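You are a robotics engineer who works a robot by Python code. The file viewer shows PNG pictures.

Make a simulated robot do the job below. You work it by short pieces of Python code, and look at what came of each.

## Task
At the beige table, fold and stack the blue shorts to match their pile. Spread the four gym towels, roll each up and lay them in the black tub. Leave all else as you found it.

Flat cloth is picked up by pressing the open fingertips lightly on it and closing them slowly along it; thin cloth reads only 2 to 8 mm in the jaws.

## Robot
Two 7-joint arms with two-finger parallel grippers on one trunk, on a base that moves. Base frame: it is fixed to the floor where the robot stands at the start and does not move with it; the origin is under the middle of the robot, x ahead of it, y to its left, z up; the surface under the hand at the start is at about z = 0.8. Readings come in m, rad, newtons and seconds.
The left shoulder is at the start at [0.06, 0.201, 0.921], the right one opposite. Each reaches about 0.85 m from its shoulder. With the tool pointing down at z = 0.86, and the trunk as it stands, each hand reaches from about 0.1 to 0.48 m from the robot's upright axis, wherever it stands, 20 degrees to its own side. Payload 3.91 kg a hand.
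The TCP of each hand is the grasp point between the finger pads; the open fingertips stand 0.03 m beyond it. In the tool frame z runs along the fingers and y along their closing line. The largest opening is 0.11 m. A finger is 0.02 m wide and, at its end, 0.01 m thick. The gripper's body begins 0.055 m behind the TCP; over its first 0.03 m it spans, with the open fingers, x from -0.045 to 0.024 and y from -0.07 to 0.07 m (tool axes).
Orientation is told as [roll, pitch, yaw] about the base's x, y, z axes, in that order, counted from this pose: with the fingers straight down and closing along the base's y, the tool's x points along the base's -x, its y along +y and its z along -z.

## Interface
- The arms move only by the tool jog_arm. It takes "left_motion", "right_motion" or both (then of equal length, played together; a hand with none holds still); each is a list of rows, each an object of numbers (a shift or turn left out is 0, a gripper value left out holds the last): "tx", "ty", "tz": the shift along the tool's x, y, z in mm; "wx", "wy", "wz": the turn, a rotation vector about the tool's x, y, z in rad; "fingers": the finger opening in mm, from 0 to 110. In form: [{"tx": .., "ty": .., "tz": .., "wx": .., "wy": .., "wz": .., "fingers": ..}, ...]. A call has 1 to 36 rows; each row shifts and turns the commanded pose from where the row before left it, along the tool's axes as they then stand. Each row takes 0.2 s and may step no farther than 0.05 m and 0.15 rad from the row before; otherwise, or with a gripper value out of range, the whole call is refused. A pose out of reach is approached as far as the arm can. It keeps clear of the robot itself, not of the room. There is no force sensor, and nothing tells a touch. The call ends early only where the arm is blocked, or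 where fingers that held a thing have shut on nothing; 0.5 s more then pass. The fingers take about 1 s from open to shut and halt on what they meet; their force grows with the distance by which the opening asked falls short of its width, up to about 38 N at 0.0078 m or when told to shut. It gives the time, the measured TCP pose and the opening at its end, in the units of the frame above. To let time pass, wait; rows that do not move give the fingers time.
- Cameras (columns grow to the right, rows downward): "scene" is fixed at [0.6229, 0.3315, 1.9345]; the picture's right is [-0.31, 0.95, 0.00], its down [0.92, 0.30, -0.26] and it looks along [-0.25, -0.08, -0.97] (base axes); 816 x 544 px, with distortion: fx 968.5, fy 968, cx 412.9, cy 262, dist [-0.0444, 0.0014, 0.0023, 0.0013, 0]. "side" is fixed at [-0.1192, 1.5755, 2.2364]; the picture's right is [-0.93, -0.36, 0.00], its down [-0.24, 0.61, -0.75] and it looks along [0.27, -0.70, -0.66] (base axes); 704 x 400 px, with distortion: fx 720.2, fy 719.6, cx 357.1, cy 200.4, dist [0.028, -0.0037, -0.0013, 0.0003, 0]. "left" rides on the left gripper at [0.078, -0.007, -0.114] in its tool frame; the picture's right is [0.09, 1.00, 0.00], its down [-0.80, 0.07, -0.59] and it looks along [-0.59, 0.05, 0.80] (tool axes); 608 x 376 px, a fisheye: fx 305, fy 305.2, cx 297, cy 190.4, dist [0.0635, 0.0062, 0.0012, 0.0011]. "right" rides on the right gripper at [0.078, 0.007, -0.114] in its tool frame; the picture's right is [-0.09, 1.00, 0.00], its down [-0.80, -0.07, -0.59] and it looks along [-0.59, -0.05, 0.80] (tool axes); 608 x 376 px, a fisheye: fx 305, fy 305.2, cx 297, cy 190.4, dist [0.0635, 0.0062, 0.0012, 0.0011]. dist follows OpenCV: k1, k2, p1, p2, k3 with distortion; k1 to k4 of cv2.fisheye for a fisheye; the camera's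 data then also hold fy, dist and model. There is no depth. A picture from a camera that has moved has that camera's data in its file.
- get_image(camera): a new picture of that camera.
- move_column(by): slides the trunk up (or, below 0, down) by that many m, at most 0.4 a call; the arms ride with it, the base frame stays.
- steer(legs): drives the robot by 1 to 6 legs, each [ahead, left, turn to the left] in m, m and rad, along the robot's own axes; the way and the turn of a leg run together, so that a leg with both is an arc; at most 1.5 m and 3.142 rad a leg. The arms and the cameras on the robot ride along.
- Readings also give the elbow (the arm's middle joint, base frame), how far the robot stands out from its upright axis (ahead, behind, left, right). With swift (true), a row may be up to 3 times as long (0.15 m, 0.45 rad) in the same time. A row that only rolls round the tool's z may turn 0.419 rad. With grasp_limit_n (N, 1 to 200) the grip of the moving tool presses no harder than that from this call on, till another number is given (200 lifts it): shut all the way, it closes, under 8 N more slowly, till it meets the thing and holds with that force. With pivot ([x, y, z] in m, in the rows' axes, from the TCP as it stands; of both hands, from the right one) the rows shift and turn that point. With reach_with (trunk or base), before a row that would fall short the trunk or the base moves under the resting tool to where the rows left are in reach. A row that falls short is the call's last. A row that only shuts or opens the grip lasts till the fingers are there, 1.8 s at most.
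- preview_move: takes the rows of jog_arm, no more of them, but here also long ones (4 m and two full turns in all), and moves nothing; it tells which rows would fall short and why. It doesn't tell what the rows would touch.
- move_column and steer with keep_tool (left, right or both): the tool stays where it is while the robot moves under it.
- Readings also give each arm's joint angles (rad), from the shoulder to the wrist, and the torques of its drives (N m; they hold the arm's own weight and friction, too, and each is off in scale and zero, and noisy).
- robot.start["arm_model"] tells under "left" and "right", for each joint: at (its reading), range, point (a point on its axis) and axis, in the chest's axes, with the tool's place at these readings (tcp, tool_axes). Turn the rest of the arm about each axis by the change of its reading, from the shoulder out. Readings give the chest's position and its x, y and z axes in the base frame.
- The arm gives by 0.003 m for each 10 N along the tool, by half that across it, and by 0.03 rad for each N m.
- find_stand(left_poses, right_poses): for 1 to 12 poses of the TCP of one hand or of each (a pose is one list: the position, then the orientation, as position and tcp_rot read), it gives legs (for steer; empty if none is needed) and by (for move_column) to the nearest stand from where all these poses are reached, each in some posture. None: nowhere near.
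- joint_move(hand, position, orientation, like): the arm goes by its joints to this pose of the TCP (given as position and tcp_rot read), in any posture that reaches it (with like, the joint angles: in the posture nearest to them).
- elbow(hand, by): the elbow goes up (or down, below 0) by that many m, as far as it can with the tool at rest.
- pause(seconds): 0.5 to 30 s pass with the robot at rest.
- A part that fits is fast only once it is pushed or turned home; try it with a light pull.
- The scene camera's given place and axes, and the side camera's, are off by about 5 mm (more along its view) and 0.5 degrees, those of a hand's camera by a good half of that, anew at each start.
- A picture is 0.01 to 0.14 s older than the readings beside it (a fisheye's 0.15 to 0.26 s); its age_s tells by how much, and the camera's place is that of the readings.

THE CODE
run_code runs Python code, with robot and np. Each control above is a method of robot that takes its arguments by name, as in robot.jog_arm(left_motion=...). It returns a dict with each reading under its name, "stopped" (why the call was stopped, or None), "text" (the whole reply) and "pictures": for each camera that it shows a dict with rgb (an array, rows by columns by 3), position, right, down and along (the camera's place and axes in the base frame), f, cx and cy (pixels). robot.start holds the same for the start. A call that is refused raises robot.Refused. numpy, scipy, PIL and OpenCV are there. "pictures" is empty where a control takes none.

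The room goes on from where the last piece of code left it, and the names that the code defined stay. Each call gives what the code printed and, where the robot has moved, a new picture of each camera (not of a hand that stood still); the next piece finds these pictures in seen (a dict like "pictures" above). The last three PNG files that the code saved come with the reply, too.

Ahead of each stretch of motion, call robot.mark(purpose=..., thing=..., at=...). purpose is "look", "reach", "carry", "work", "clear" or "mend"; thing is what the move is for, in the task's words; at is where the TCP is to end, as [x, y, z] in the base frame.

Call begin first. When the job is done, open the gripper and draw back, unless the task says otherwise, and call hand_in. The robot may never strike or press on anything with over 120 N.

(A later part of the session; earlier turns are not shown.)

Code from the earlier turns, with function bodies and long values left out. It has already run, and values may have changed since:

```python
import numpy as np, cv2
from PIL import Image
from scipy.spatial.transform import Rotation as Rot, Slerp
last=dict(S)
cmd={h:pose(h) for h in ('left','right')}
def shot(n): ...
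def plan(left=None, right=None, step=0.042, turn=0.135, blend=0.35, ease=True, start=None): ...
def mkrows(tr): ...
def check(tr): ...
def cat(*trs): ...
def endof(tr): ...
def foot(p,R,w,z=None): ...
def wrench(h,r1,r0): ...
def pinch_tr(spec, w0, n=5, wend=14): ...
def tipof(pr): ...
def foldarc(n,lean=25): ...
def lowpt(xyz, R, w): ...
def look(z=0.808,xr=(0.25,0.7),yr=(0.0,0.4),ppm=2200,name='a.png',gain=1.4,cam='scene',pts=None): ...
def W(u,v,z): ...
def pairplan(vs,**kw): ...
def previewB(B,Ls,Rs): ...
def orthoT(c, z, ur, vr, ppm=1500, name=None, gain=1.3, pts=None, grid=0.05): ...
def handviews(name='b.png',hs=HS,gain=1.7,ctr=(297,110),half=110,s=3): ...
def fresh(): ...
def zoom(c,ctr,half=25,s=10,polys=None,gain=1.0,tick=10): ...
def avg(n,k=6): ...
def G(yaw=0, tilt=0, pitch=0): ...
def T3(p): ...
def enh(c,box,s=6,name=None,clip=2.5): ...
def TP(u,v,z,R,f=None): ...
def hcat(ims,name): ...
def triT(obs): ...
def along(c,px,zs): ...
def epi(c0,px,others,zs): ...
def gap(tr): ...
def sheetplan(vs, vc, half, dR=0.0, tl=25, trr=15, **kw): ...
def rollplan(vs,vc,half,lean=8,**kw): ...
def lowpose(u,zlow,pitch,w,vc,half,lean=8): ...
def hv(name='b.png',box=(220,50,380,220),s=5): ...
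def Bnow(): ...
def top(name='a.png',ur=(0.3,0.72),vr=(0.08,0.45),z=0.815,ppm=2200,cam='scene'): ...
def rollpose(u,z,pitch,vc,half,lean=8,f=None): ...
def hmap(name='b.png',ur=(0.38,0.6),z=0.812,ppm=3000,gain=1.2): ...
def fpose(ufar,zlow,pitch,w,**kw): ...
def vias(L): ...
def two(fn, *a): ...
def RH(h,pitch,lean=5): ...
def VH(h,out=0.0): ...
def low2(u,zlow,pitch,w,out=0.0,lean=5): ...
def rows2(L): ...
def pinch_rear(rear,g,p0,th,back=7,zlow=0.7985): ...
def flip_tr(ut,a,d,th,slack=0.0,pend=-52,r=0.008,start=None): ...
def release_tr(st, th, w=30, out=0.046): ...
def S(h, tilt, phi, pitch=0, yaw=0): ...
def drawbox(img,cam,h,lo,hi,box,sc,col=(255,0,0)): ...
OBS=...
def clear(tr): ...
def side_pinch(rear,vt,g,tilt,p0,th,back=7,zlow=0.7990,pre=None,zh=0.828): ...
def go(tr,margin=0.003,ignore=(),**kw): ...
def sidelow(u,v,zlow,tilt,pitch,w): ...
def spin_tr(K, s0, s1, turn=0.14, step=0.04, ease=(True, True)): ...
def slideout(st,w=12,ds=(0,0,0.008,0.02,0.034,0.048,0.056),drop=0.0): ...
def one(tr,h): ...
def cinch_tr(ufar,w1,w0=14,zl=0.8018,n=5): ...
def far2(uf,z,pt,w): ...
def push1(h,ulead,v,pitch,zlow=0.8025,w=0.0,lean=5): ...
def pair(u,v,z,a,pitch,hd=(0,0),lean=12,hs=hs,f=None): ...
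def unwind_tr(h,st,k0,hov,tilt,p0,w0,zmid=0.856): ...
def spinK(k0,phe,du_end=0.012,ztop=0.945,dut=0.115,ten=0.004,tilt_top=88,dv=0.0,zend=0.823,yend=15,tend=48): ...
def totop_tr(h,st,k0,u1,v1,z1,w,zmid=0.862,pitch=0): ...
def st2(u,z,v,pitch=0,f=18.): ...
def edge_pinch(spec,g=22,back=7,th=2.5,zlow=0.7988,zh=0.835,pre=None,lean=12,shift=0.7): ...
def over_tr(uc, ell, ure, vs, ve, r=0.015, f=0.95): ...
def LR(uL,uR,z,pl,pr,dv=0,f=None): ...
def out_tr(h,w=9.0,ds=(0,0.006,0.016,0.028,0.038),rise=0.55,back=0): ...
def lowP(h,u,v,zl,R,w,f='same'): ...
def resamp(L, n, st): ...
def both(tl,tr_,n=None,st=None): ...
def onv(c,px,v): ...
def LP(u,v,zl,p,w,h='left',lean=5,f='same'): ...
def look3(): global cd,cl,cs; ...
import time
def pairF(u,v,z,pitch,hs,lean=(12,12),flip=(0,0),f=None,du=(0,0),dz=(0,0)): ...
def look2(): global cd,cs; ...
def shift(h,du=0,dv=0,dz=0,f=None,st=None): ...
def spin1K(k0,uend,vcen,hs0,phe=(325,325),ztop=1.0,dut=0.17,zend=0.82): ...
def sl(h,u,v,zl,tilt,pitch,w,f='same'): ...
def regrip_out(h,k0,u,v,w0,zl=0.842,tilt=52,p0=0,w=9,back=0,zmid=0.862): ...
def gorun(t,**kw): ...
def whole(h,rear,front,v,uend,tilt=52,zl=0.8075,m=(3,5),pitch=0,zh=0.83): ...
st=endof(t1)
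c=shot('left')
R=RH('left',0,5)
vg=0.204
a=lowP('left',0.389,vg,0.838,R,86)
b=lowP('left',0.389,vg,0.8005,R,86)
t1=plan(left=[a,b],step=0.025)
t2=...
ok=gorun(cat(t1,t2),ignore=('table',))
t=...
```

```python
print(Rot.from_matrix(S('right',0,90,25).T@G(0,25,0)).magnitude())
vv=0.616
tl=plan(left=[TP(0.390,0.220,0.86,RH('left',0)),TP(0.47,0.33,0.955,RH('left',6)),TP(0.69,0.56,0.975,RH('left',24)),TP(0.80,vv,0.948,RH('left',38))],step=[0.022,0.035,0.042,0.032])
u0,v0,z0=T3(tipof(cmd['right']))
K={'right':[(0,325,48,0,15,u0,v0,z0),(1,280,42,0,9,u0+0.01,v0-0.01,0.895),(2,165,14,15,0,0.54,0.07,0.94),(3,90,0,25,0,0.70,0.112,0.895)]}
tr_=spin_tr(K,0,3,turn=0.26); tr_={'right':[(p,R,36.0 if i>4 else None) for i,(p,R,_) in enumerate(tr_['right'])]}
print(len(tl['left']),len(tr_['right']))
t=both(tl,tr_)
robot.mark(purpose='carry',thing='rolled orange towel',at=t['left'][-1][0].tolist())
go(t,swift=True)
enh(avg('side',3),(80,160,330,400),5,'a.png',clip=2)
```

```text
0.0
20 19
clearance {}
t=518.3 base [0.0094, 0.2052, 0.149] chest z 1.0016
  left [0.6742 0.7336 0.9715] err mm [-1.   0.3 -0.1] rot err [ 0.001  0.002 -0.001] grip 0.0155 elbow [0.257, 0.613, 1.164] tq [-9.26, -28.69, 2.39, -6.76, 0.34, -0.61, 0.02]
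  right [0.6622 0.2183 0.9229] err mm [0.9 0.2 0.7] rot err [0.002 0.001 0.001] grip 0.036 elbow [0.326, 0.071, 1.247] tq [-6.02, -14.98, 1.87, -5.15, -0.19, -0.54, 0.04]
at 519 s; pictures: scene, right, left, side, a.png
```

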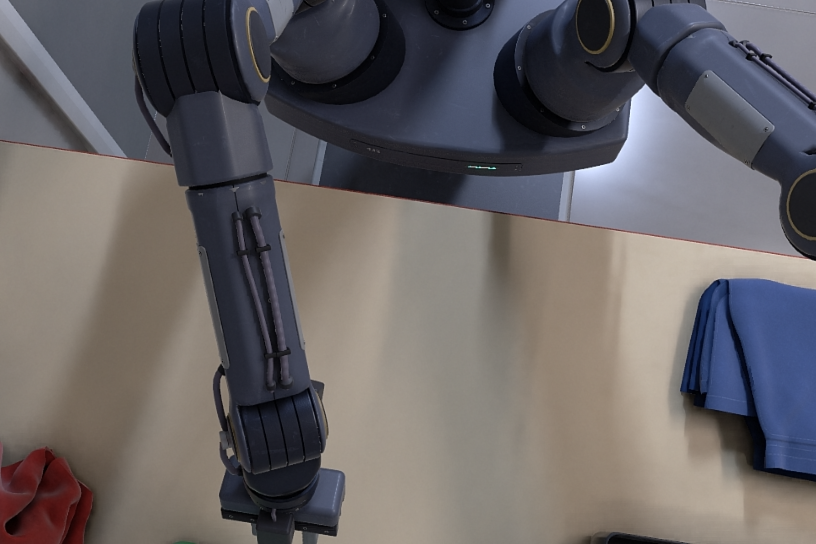

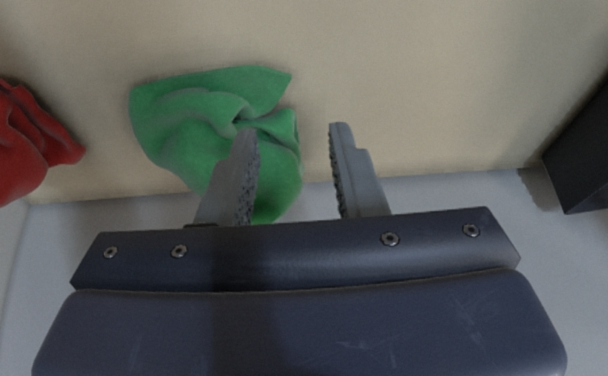

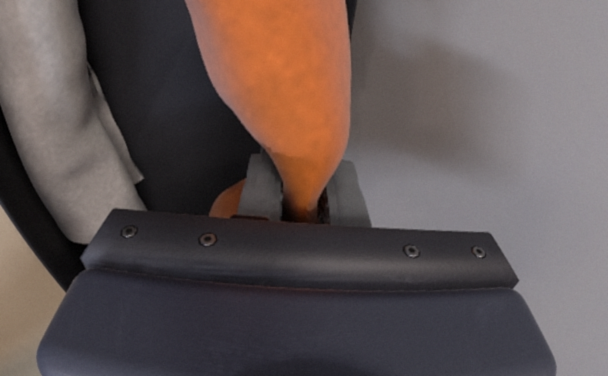

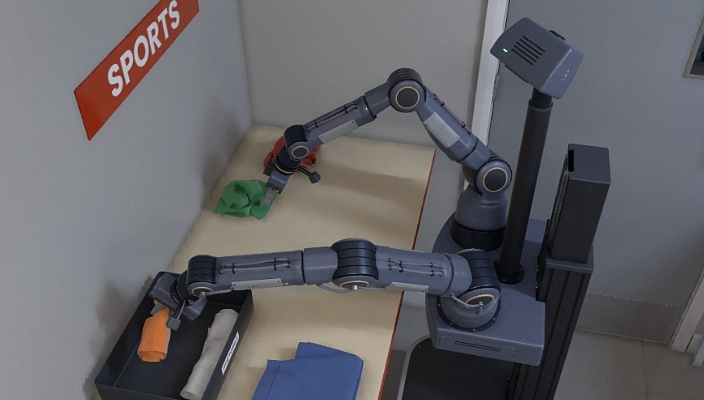

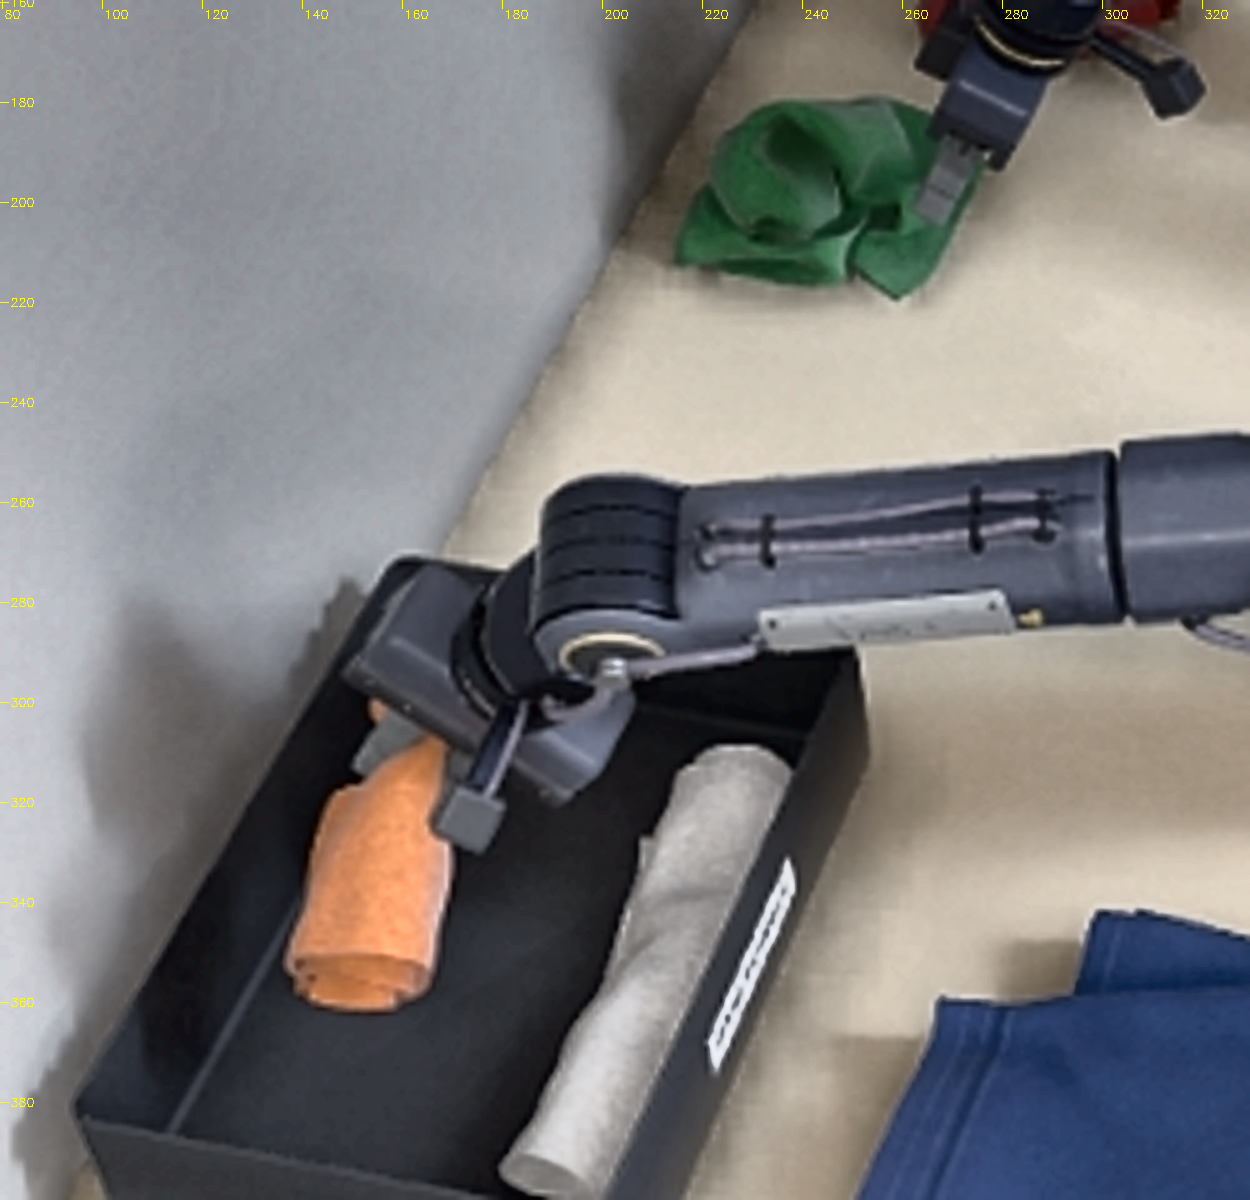

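```python
tA=plan(left=[TP(0.815,vv,0.872,RH('left',38)),TP(0.792,vv,0.830,RH('left',29)),TP(0.748,vv,0.814,RH('left',17))],step=[0.032,0.024,0.018])
Rl=RH('left',17)
tC={'left':[TP(0.750,vv,0.815,Rl,28.),TP(0.754,vv,0.816,Rl,42.),TP(0.757,vv,0.818,Rl,52.),TP(0.757,vv,0.822,Rl,52.)]}
tD=plan(left=[TP(0.748,vv,0.868,RH('left',19),52.),TP(0.715,vv-0.02,0.935,RH('left',19),52.)],step=[0.02,0.035],start=endof(tC))
print(check(cat(tA,tC,tD)))
robot.mark(purpose='carry',thing='rolled orange towel',at=tA['left'][-1][0].tolist())
go(tA,quiet=True)
enh(avg('side',3),(100,250,270,400),6,'a.png',clip=2)
robot.mark(purpose='clear',thing='rolled orange towel',at=tD['left'][-1][0].tolist())
go(cat(tC,tD))
enh(avg('side',3),(100,250,270,400),6,'b.png',clip=2)
orthoT(shot('left'),0.825,(0.62,0.9),(0.43,0.8),2400,'c.png',gain=1.5,grid=0.02)
```

```text
every row is in reach
clearance {('left', 'roll1'): (0.025, 5), ('left', 'tubN'): (0.017, 7)}
clearance {('left', 'tubN'): (0.019, 0), ('left', 'roll1'): (0.028, 0)}
t=525.2 base [0.0094, 0.2052, 0.149] chest z 1.0016
  left [0.6018 0.7012 0.9624] err mm [-1.1 -0.4 -0.9] rot err [-0.     0.005  0.004] grip 0.0524 elbow [0.241, 0.598, 1.198] tq [-8.31, -25.32, 2.53, -6.74, 0.26, -0.14, -0.03]
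  right [0.6625 0.2183 0.9228] err mm [1.2 0.2 0.6] rot err [ 0.002  0.001 -0.001] grip 0.036 elbow [0.326, 0.071, 1.246] tq [-6.35, -14.74, 1.98, -5.13, -0.19, -0.54, 0.09]
at 525 s; pictures: scene, left, side, a.png, b.png, c.png
```

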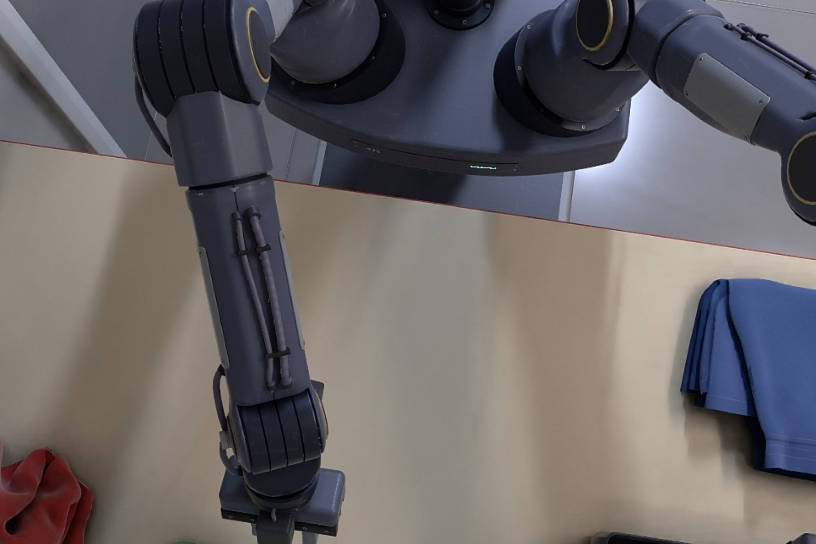

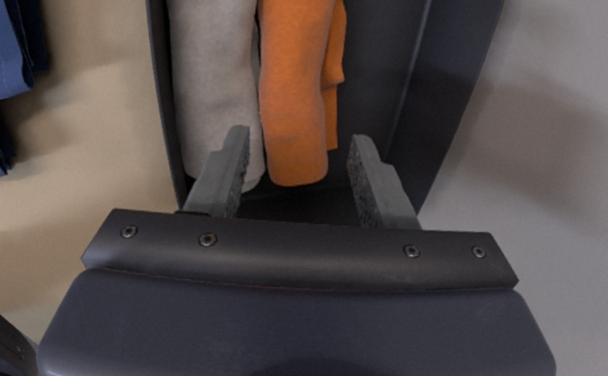

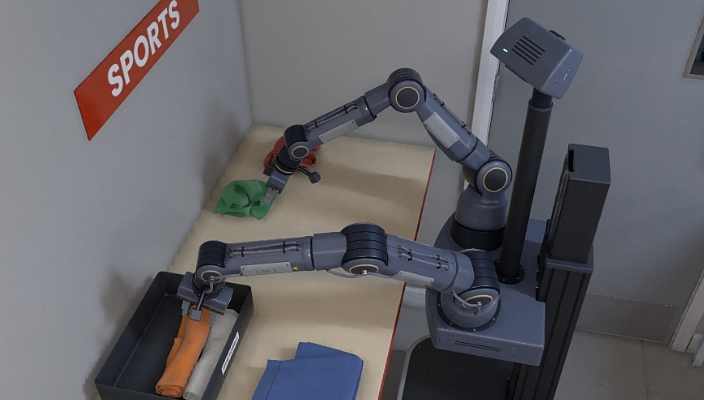

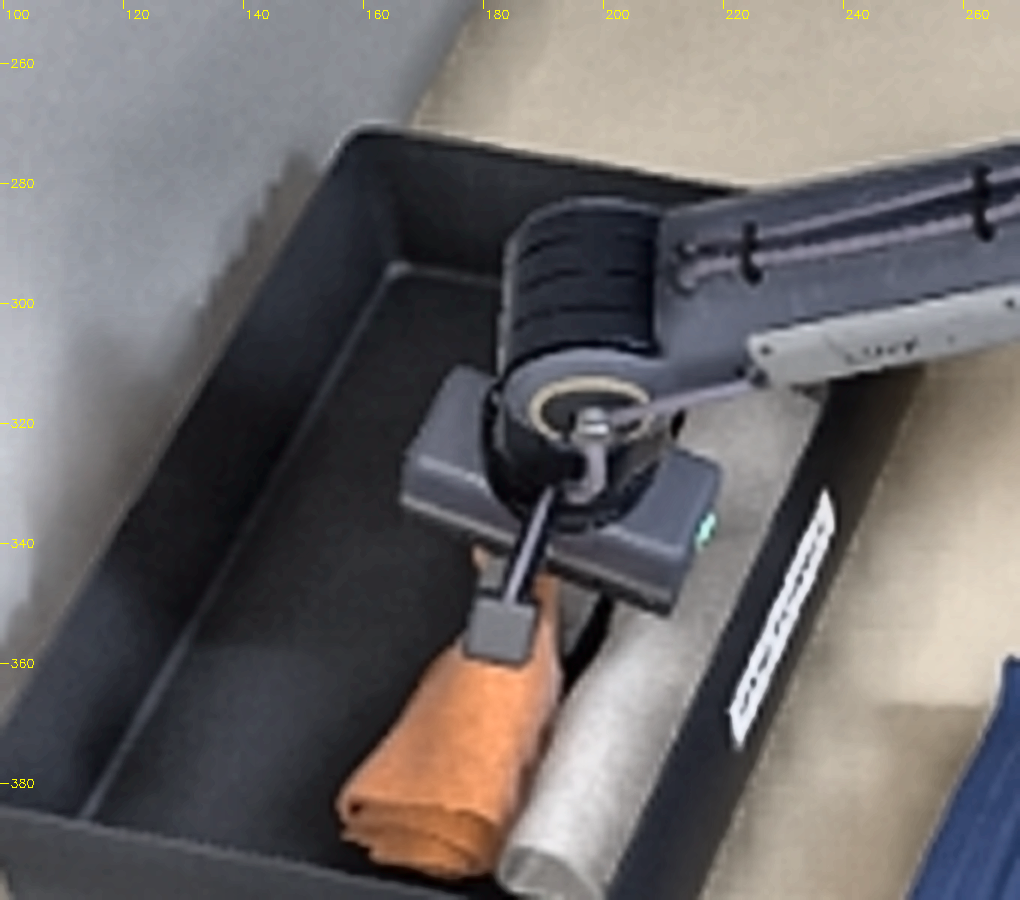

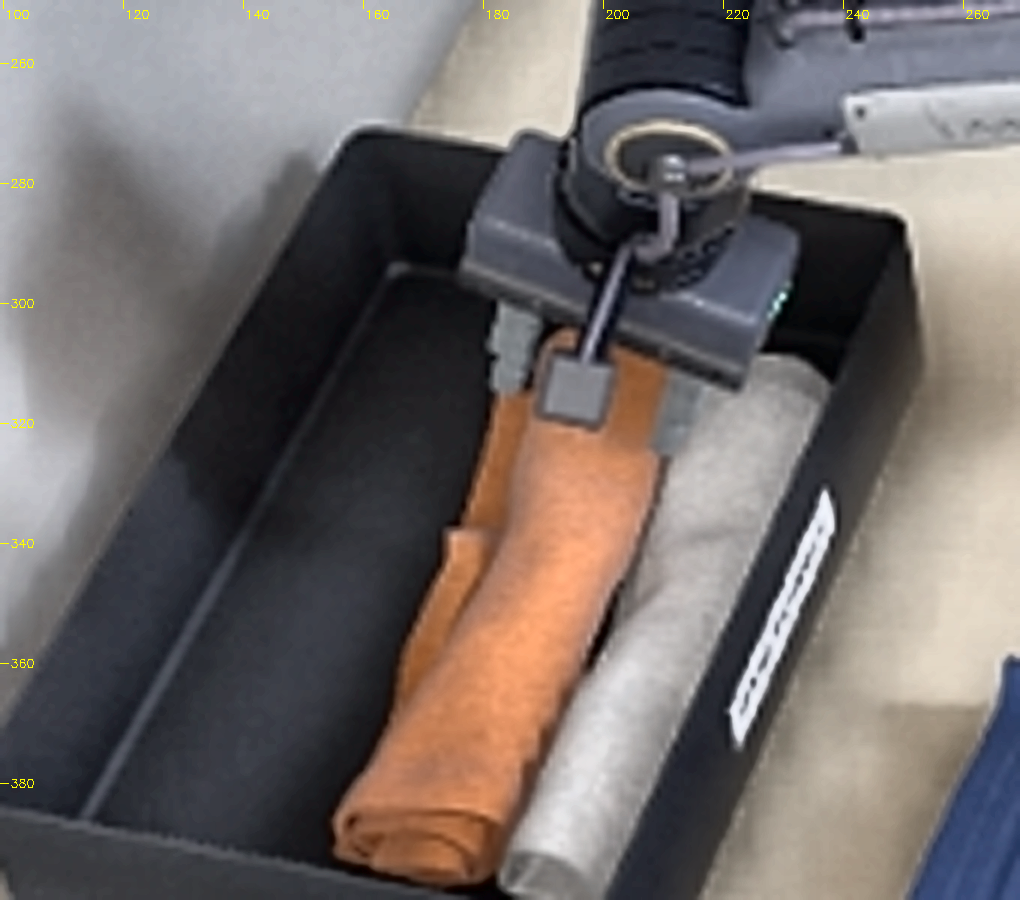

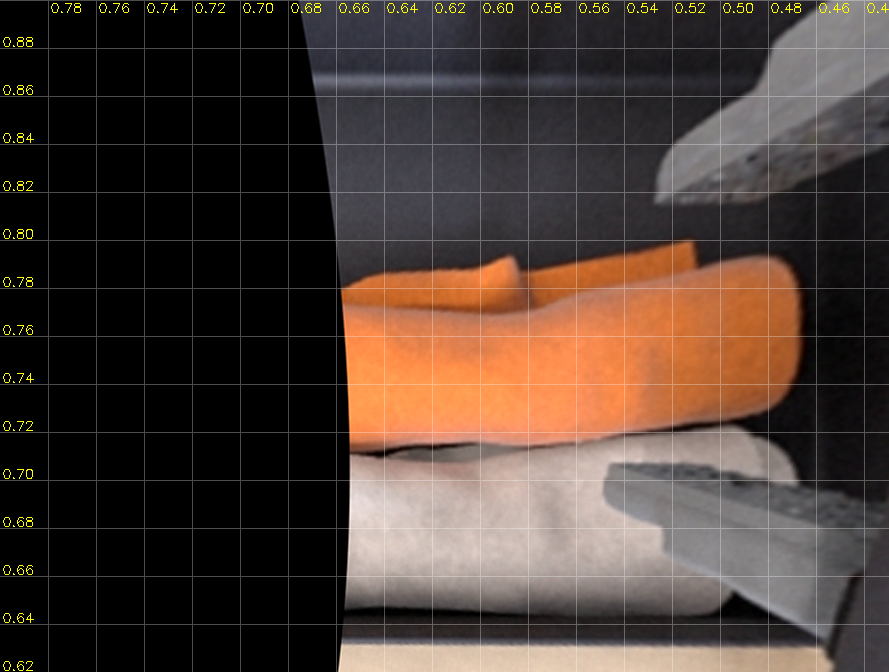

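```python
OBS['roll2']=((0.715,0.79),(0.47,0.75),0.85)
cr=avg('right',3); enh(cr,(115,45,325,235),5,'a.png',clip=2.5)
orthoT(cr,0.805,(0.68,0.84),(-0.02,0.16),4500,'b.png',gain=1.4,grid=0.01)
cd=avg('side',4)
print(triT([(cr,(291,75)),(cd,(258.5,219))]))
```

```text
(array([0.738 , 0.1098, 0.7995]), [[-0.3, 1.3], [0.2, 0.3]])
at 525 s; pictures: a.png, b.png
```

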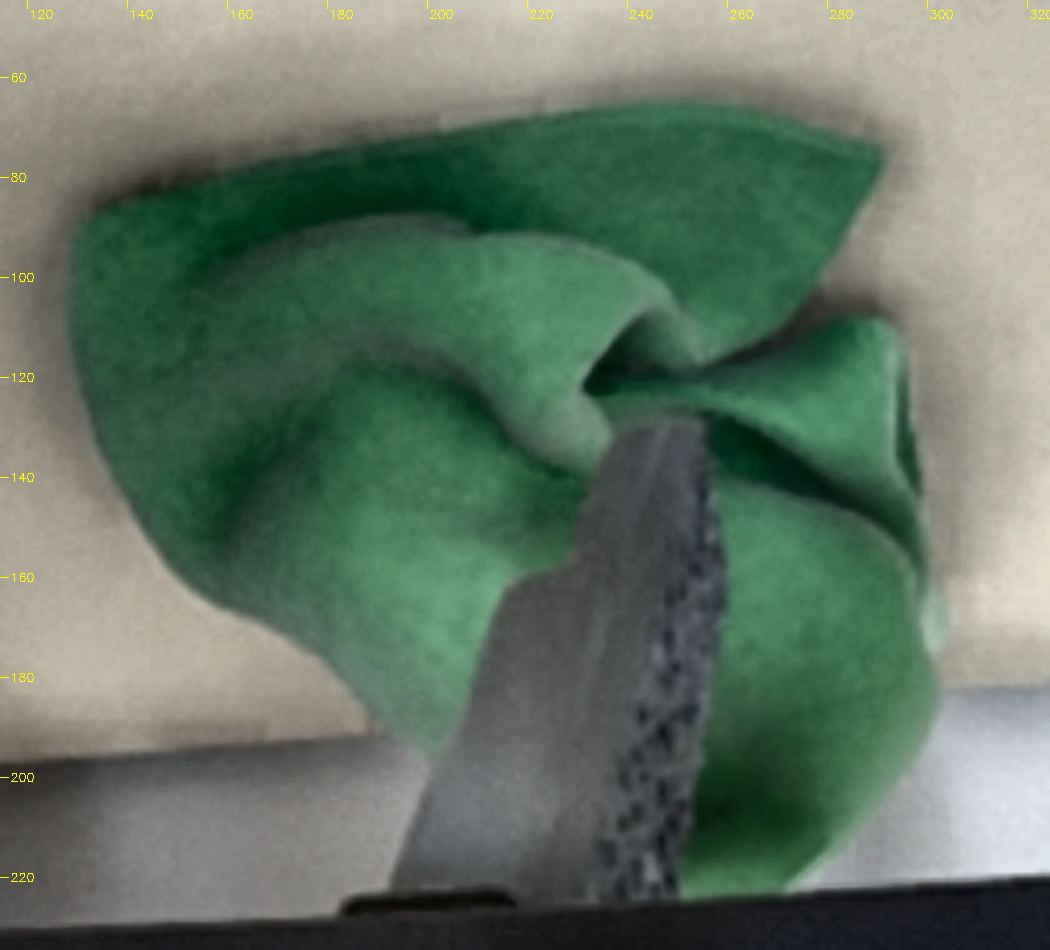

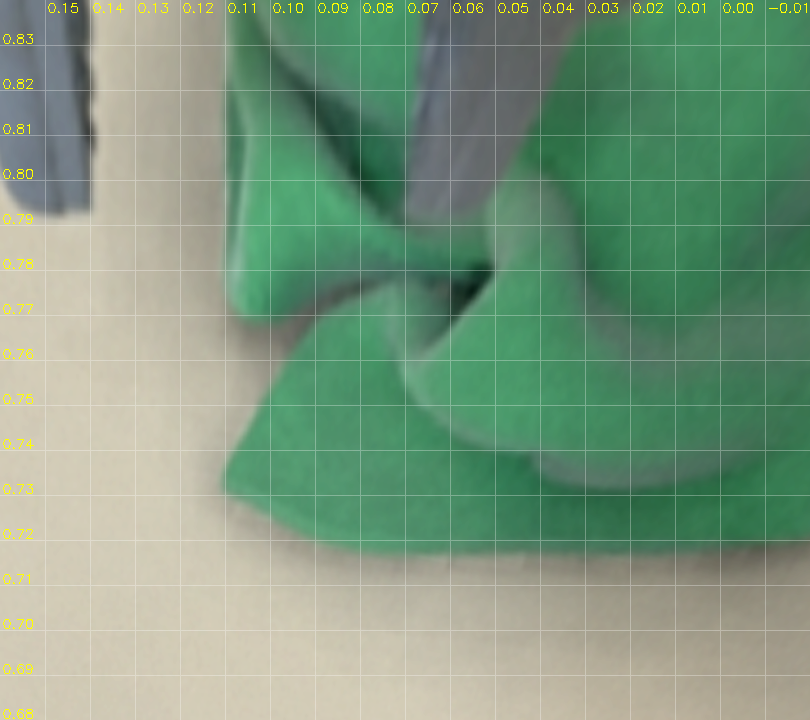

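```python
n=np.array([0.28,-0.96]); e=np.array([0.7345,0.1105])+0.004*np.array([0.96,0.28])
t1,t2=edge_pinch({'right':(e,n,-74,0)},g=27,back=6,zh=0.828,lean=25,zlow=0.7988)
tl=plan(left=[TP(0.62,0.47,1.01,G(-88,40,10),40.),TP(0.52,0.37,1.06,G(-80,70,0),40.)])
tr_=cat(t1,t2); print(len(tl['left']),len(t1['right']),len(t2['right']))
def pad(t,h,n): return {h:list(t[h])+[(t[h][-1][0],t[h][-1][1],None)]*(n-len(t[h]))}
N=max(len(tl['left']),len(tr_['right'])); t={**pad(tl,'left',N),**pad(tr_,'right',N)}
robot.mark(purpose='reach',thing='green towel',at=t2['right'][-1][0].tolist())
go(t,ignore=('table','green'))
enh(shot('right'),(200,40,400,230),4,'a.png',clip=1.5)
```

```text
10 5 6
clearance {('right', 'green'): (0.01, 10)}
t=527.7 base [0.0094, 0.2052, 0.149] chest z 1.0017
  left [0.4458 0.4731 1.0695] err mm [-0.7 -0.3 -0.8] rot err [-0.     0.001  0.003] grip 0.0405 elbow [0.1, 0.6101, 1.269] tq [-5.46, -16.75, 3.87, -5.24, 1.01, 0.33, 0.06]
  right [0.7104 0.2019 0.8337] err mm [1.1 0.7 2.4] rot err [ 0.003 -0.003  0.003] grip 0.0036 elbow [0.388, 0.042, 1.176] tq [-5.49, -15.22, 1.72, -3.91, -0.22, -0.09, 0.07]
at 528 s; pictures: scene, right, left, side, a.png
```

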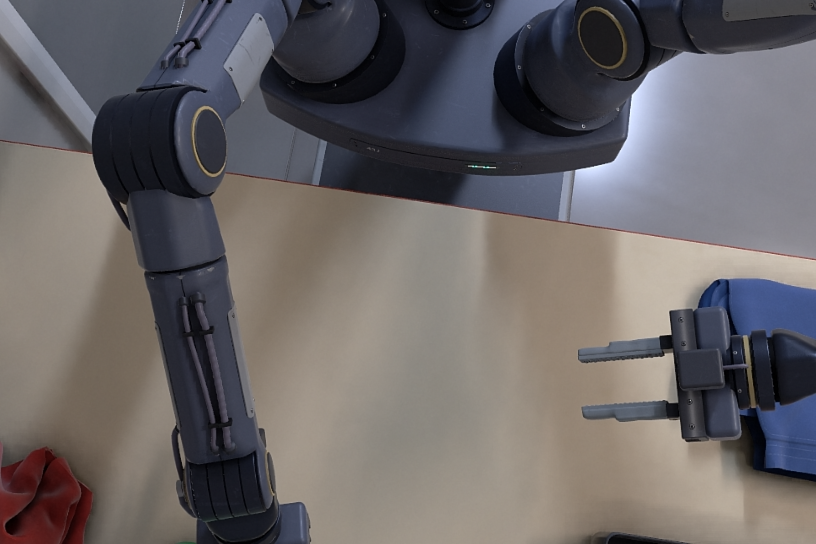

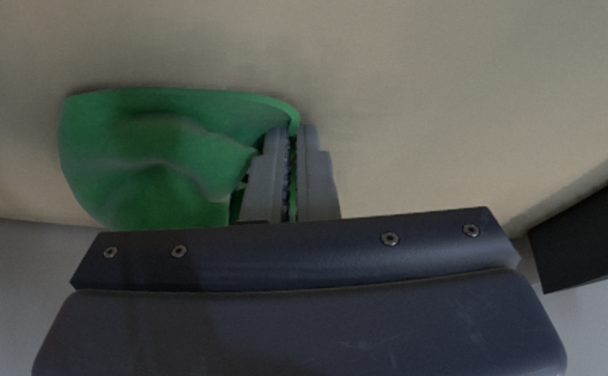

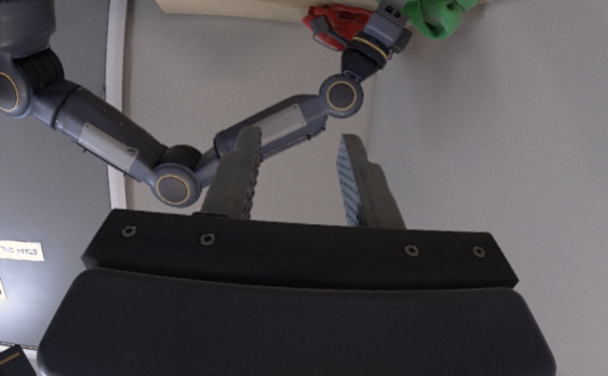

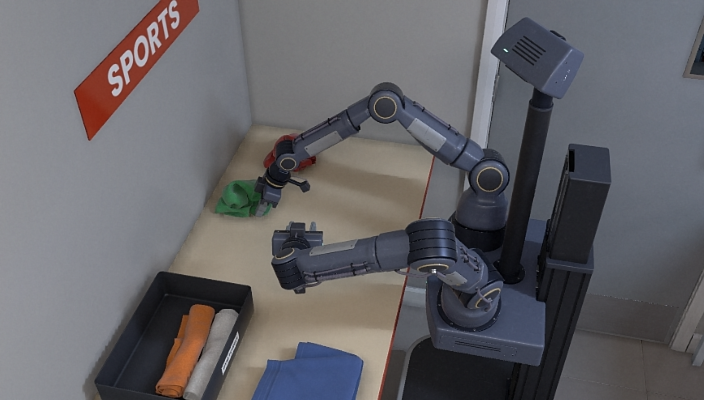

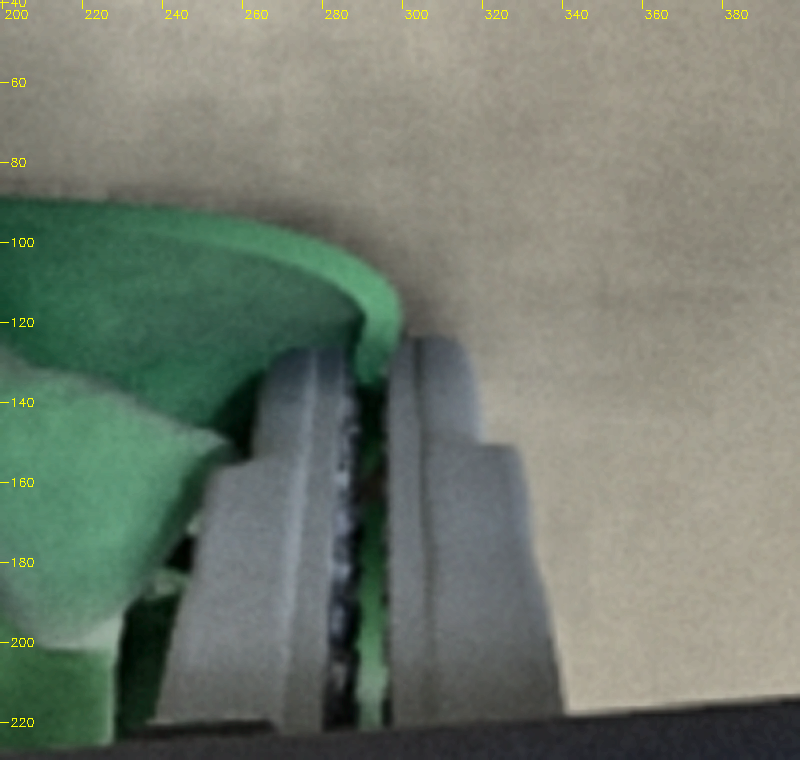

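```python
del OBS['green']
t=plan(right=[TP(0.725,0.09,0.90,G(13,27,0)),TP(0.645,0.10,1.10,S('right',0,88,44)),TP(0.555,0.12,1.262,S('right',0,90,58))],step=[0.03,0.04,0.034])
robot.mark(purpose='work',thing='green towel',at=t['right'][-1][0].tolist())
go(t,ignore=('table',))
look3()
```

```text
clearance {}
t=531.4 base [0.0094, 0.2052, 0.149] chest z 1.0016
  left [0.4457 0.473  1.0696] err mm [-0.8 -0.4 -0.7] rot err [0.001 0.002 0.002] grip 0.0405 elbow [0.1, 0.6101, 1.269] tq [-4.57, -17.35, 3.78, -5.01, 0.99, 0.35, 0.05]
  right [0.506  0.2018 1.2786] err mm [1.7 0.4 0.7] rot err [ 0.001  0.    -0.   ] grip 0.0036 elbow [0.134, -0.06, 1.33] tq [-2.02, -2.98, 2.65, -5.97, -1.05, -0.94, 0.11]
at 532 s; pictures: scene, right, side, a.png, b.png
```

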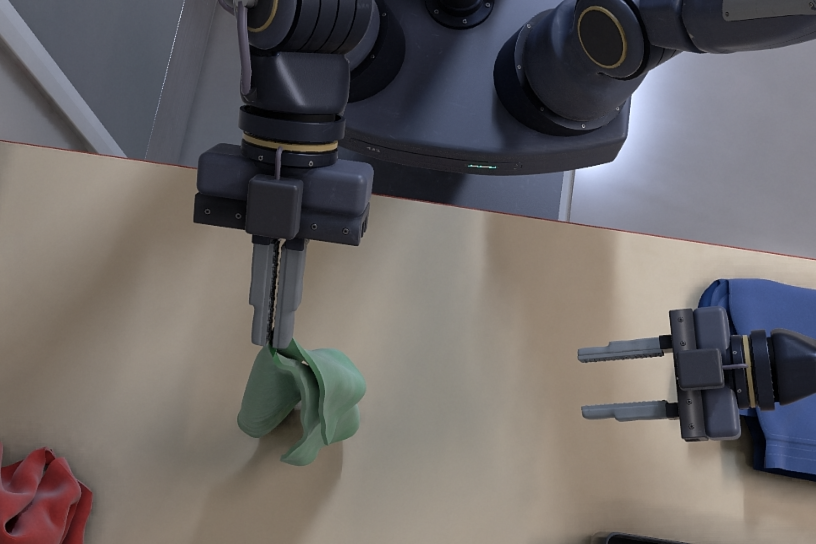

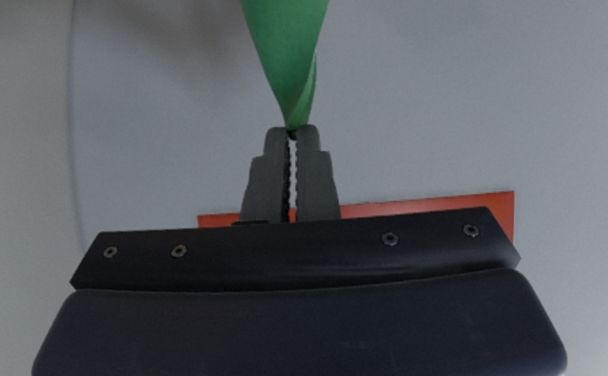

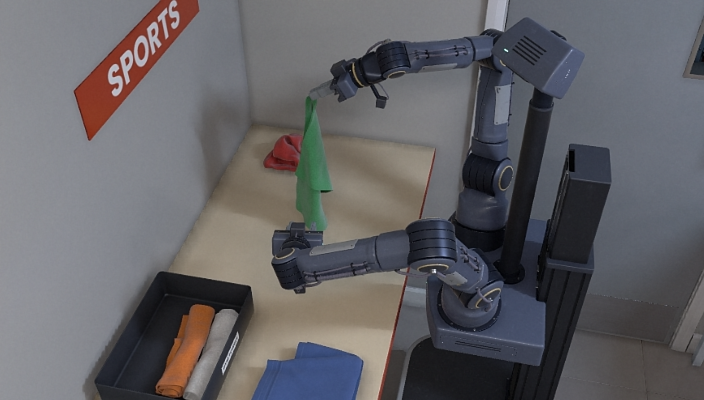

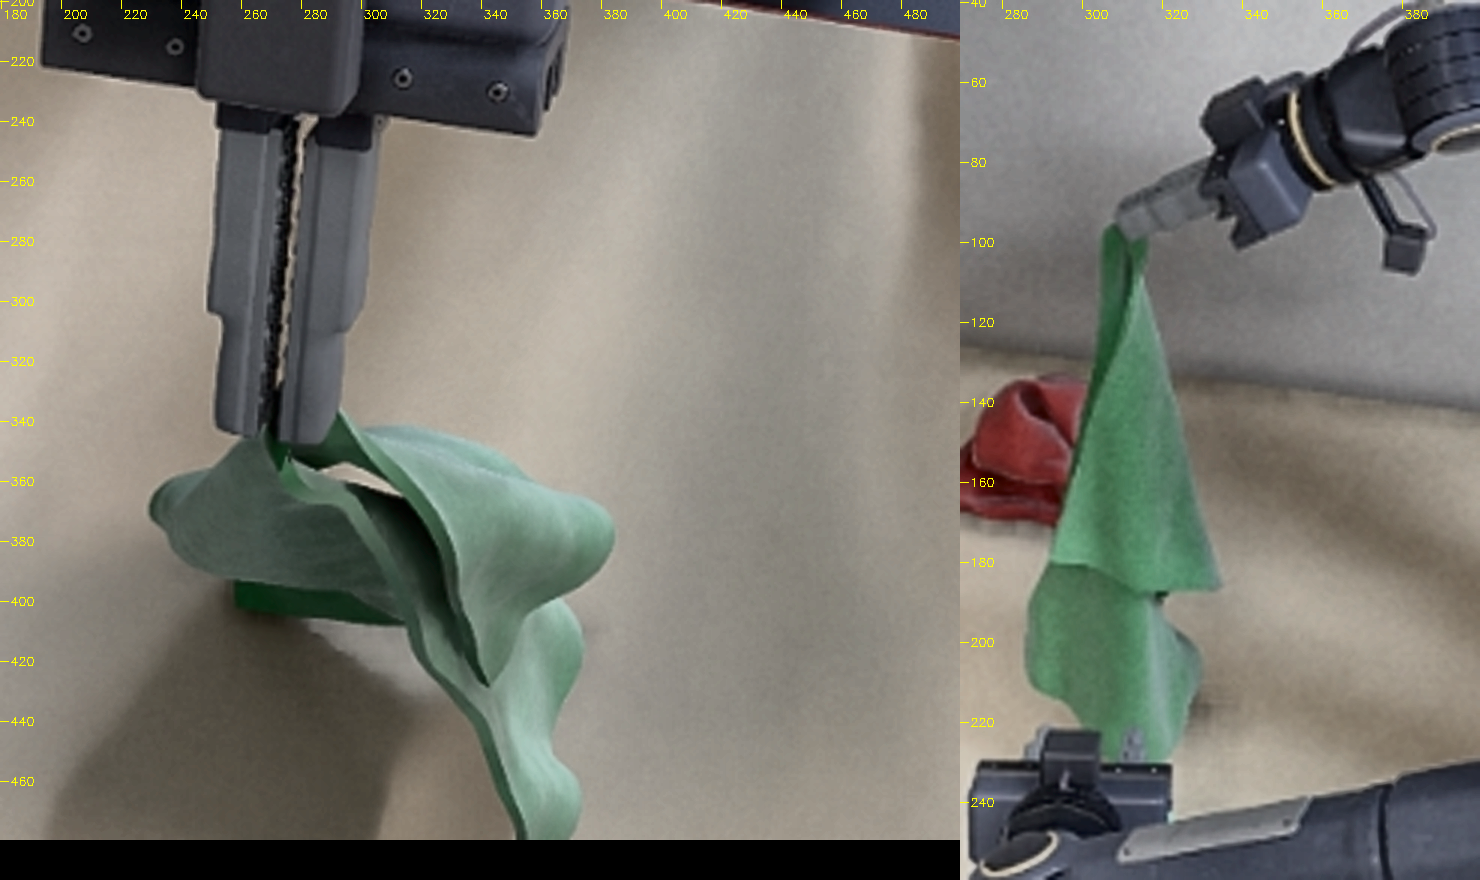

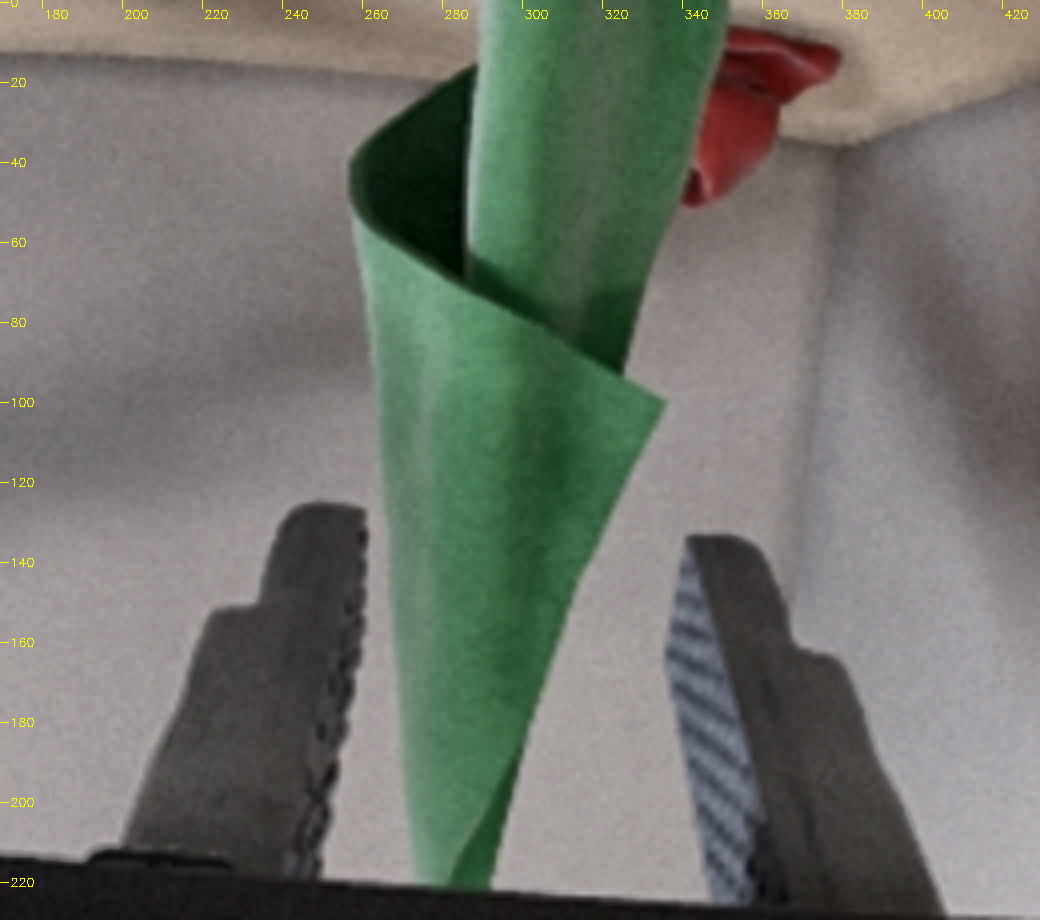

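```python
K={'right':[(0,90,0,58,0,0.555,0.12,1.262),(1,40,0,56,0,0.555,0.12,1.264),(2,-12,0,56,0,0.555,0.12,1.256)]}
t=spin_tr(K,0,2,turn=0.19)
robot.mark(purpose='work',thing='green towel',at=t['right'][-1][0].tolist())
go(t,swift=True)
time.sleep(2.0)
look3()
```

```text
clearance {}
t=535.3 base [0.0094, 0.2052, 0.149] chest z 1.0017
  left [0.4456 0.473  1.0696] err mm [-0.9 -0.4 -0.7] rot err [0.001 0.001 0.001] grip 0.0405 elbow [0.1, 0.6101, 1.269] tq [-4.82, -17.61, 3.9, -4.81, 0.98, 0.37, 0.01]
  right [0.5064 0.2019 1.2732] err mm [1.6 0.4 0.4] rot err [-0.001 -0.    -0.001] grip 0.0032 elbow [0.14, -0.06, 1.329] tq [-2.83, -3.43, 3.5, -6.21, -1.06, -0.67, 0.07]
at 536 s; pictures: scene, right, side, a.png, b.png
```

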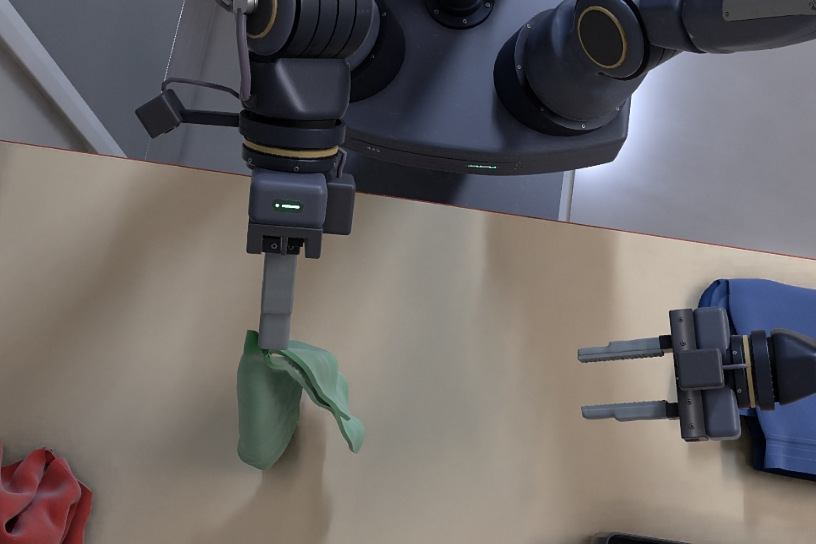

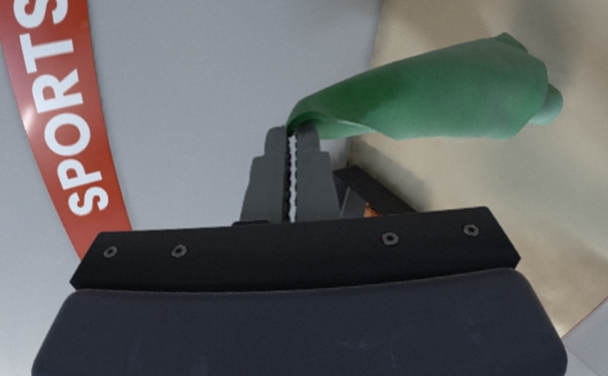

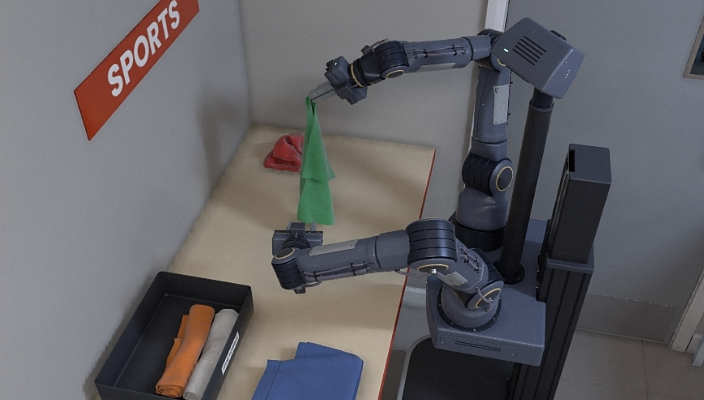

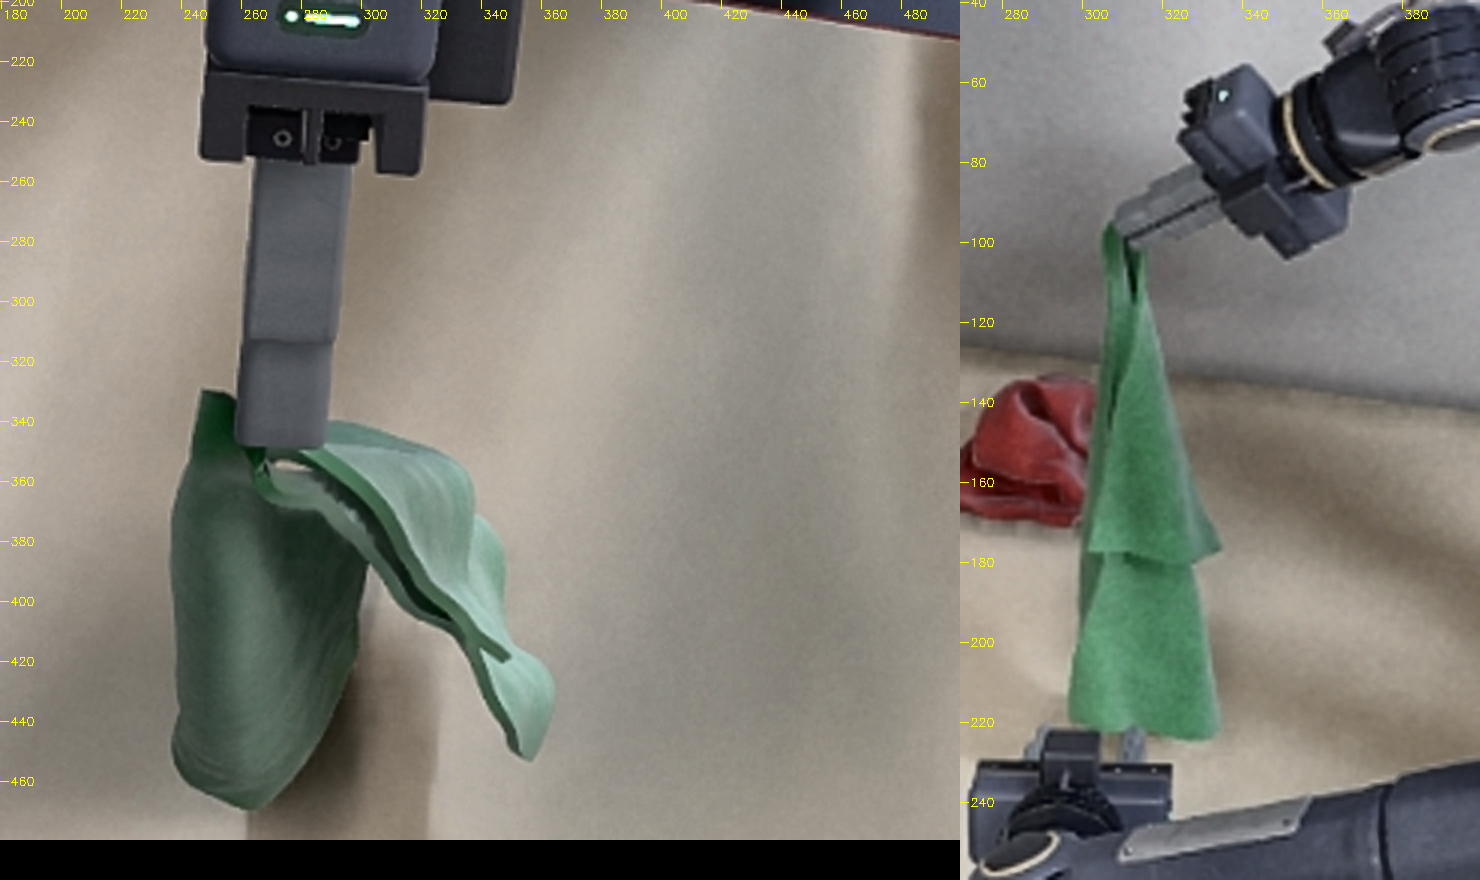

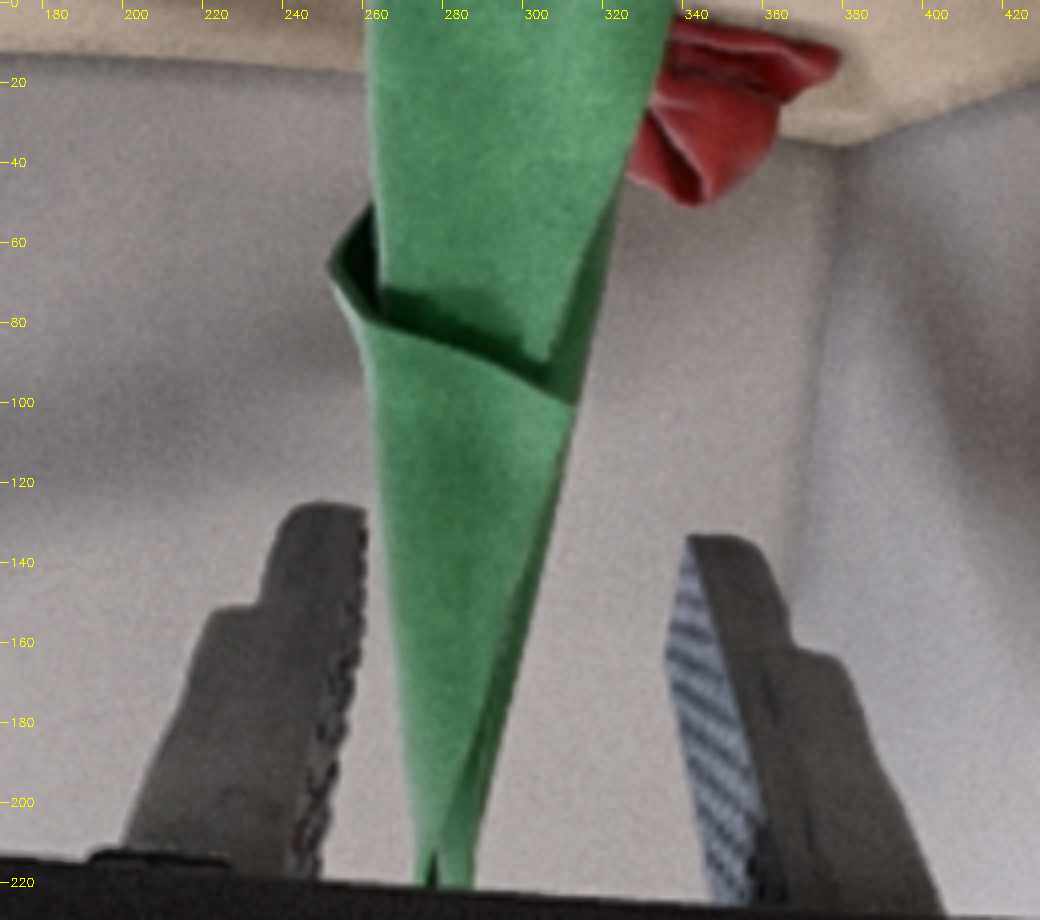

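```python
t=plan(right=[TP(0.555,0.12,1.288,S('right',0,-12,58))],step=0.015)
robot.mark(purpose='work',thing='green towel',at=t['right'][-1][0].tolist())
go(t,quiet=True)
ims=[]
for k in range(6):
    c=shot('scene'); ims.append(enh(c,(220,310,420,490),2,clip=1.0)); time.sleep(0.15)
Image.fromarray(np.vstack([np.hstack(ims[:3]),np.hstack(ims[3:])])).save('c.png')
look3()
```

```text
clearance {}
at 538 s; pictures: scene, right, side, c.png, a.png, b.png
```

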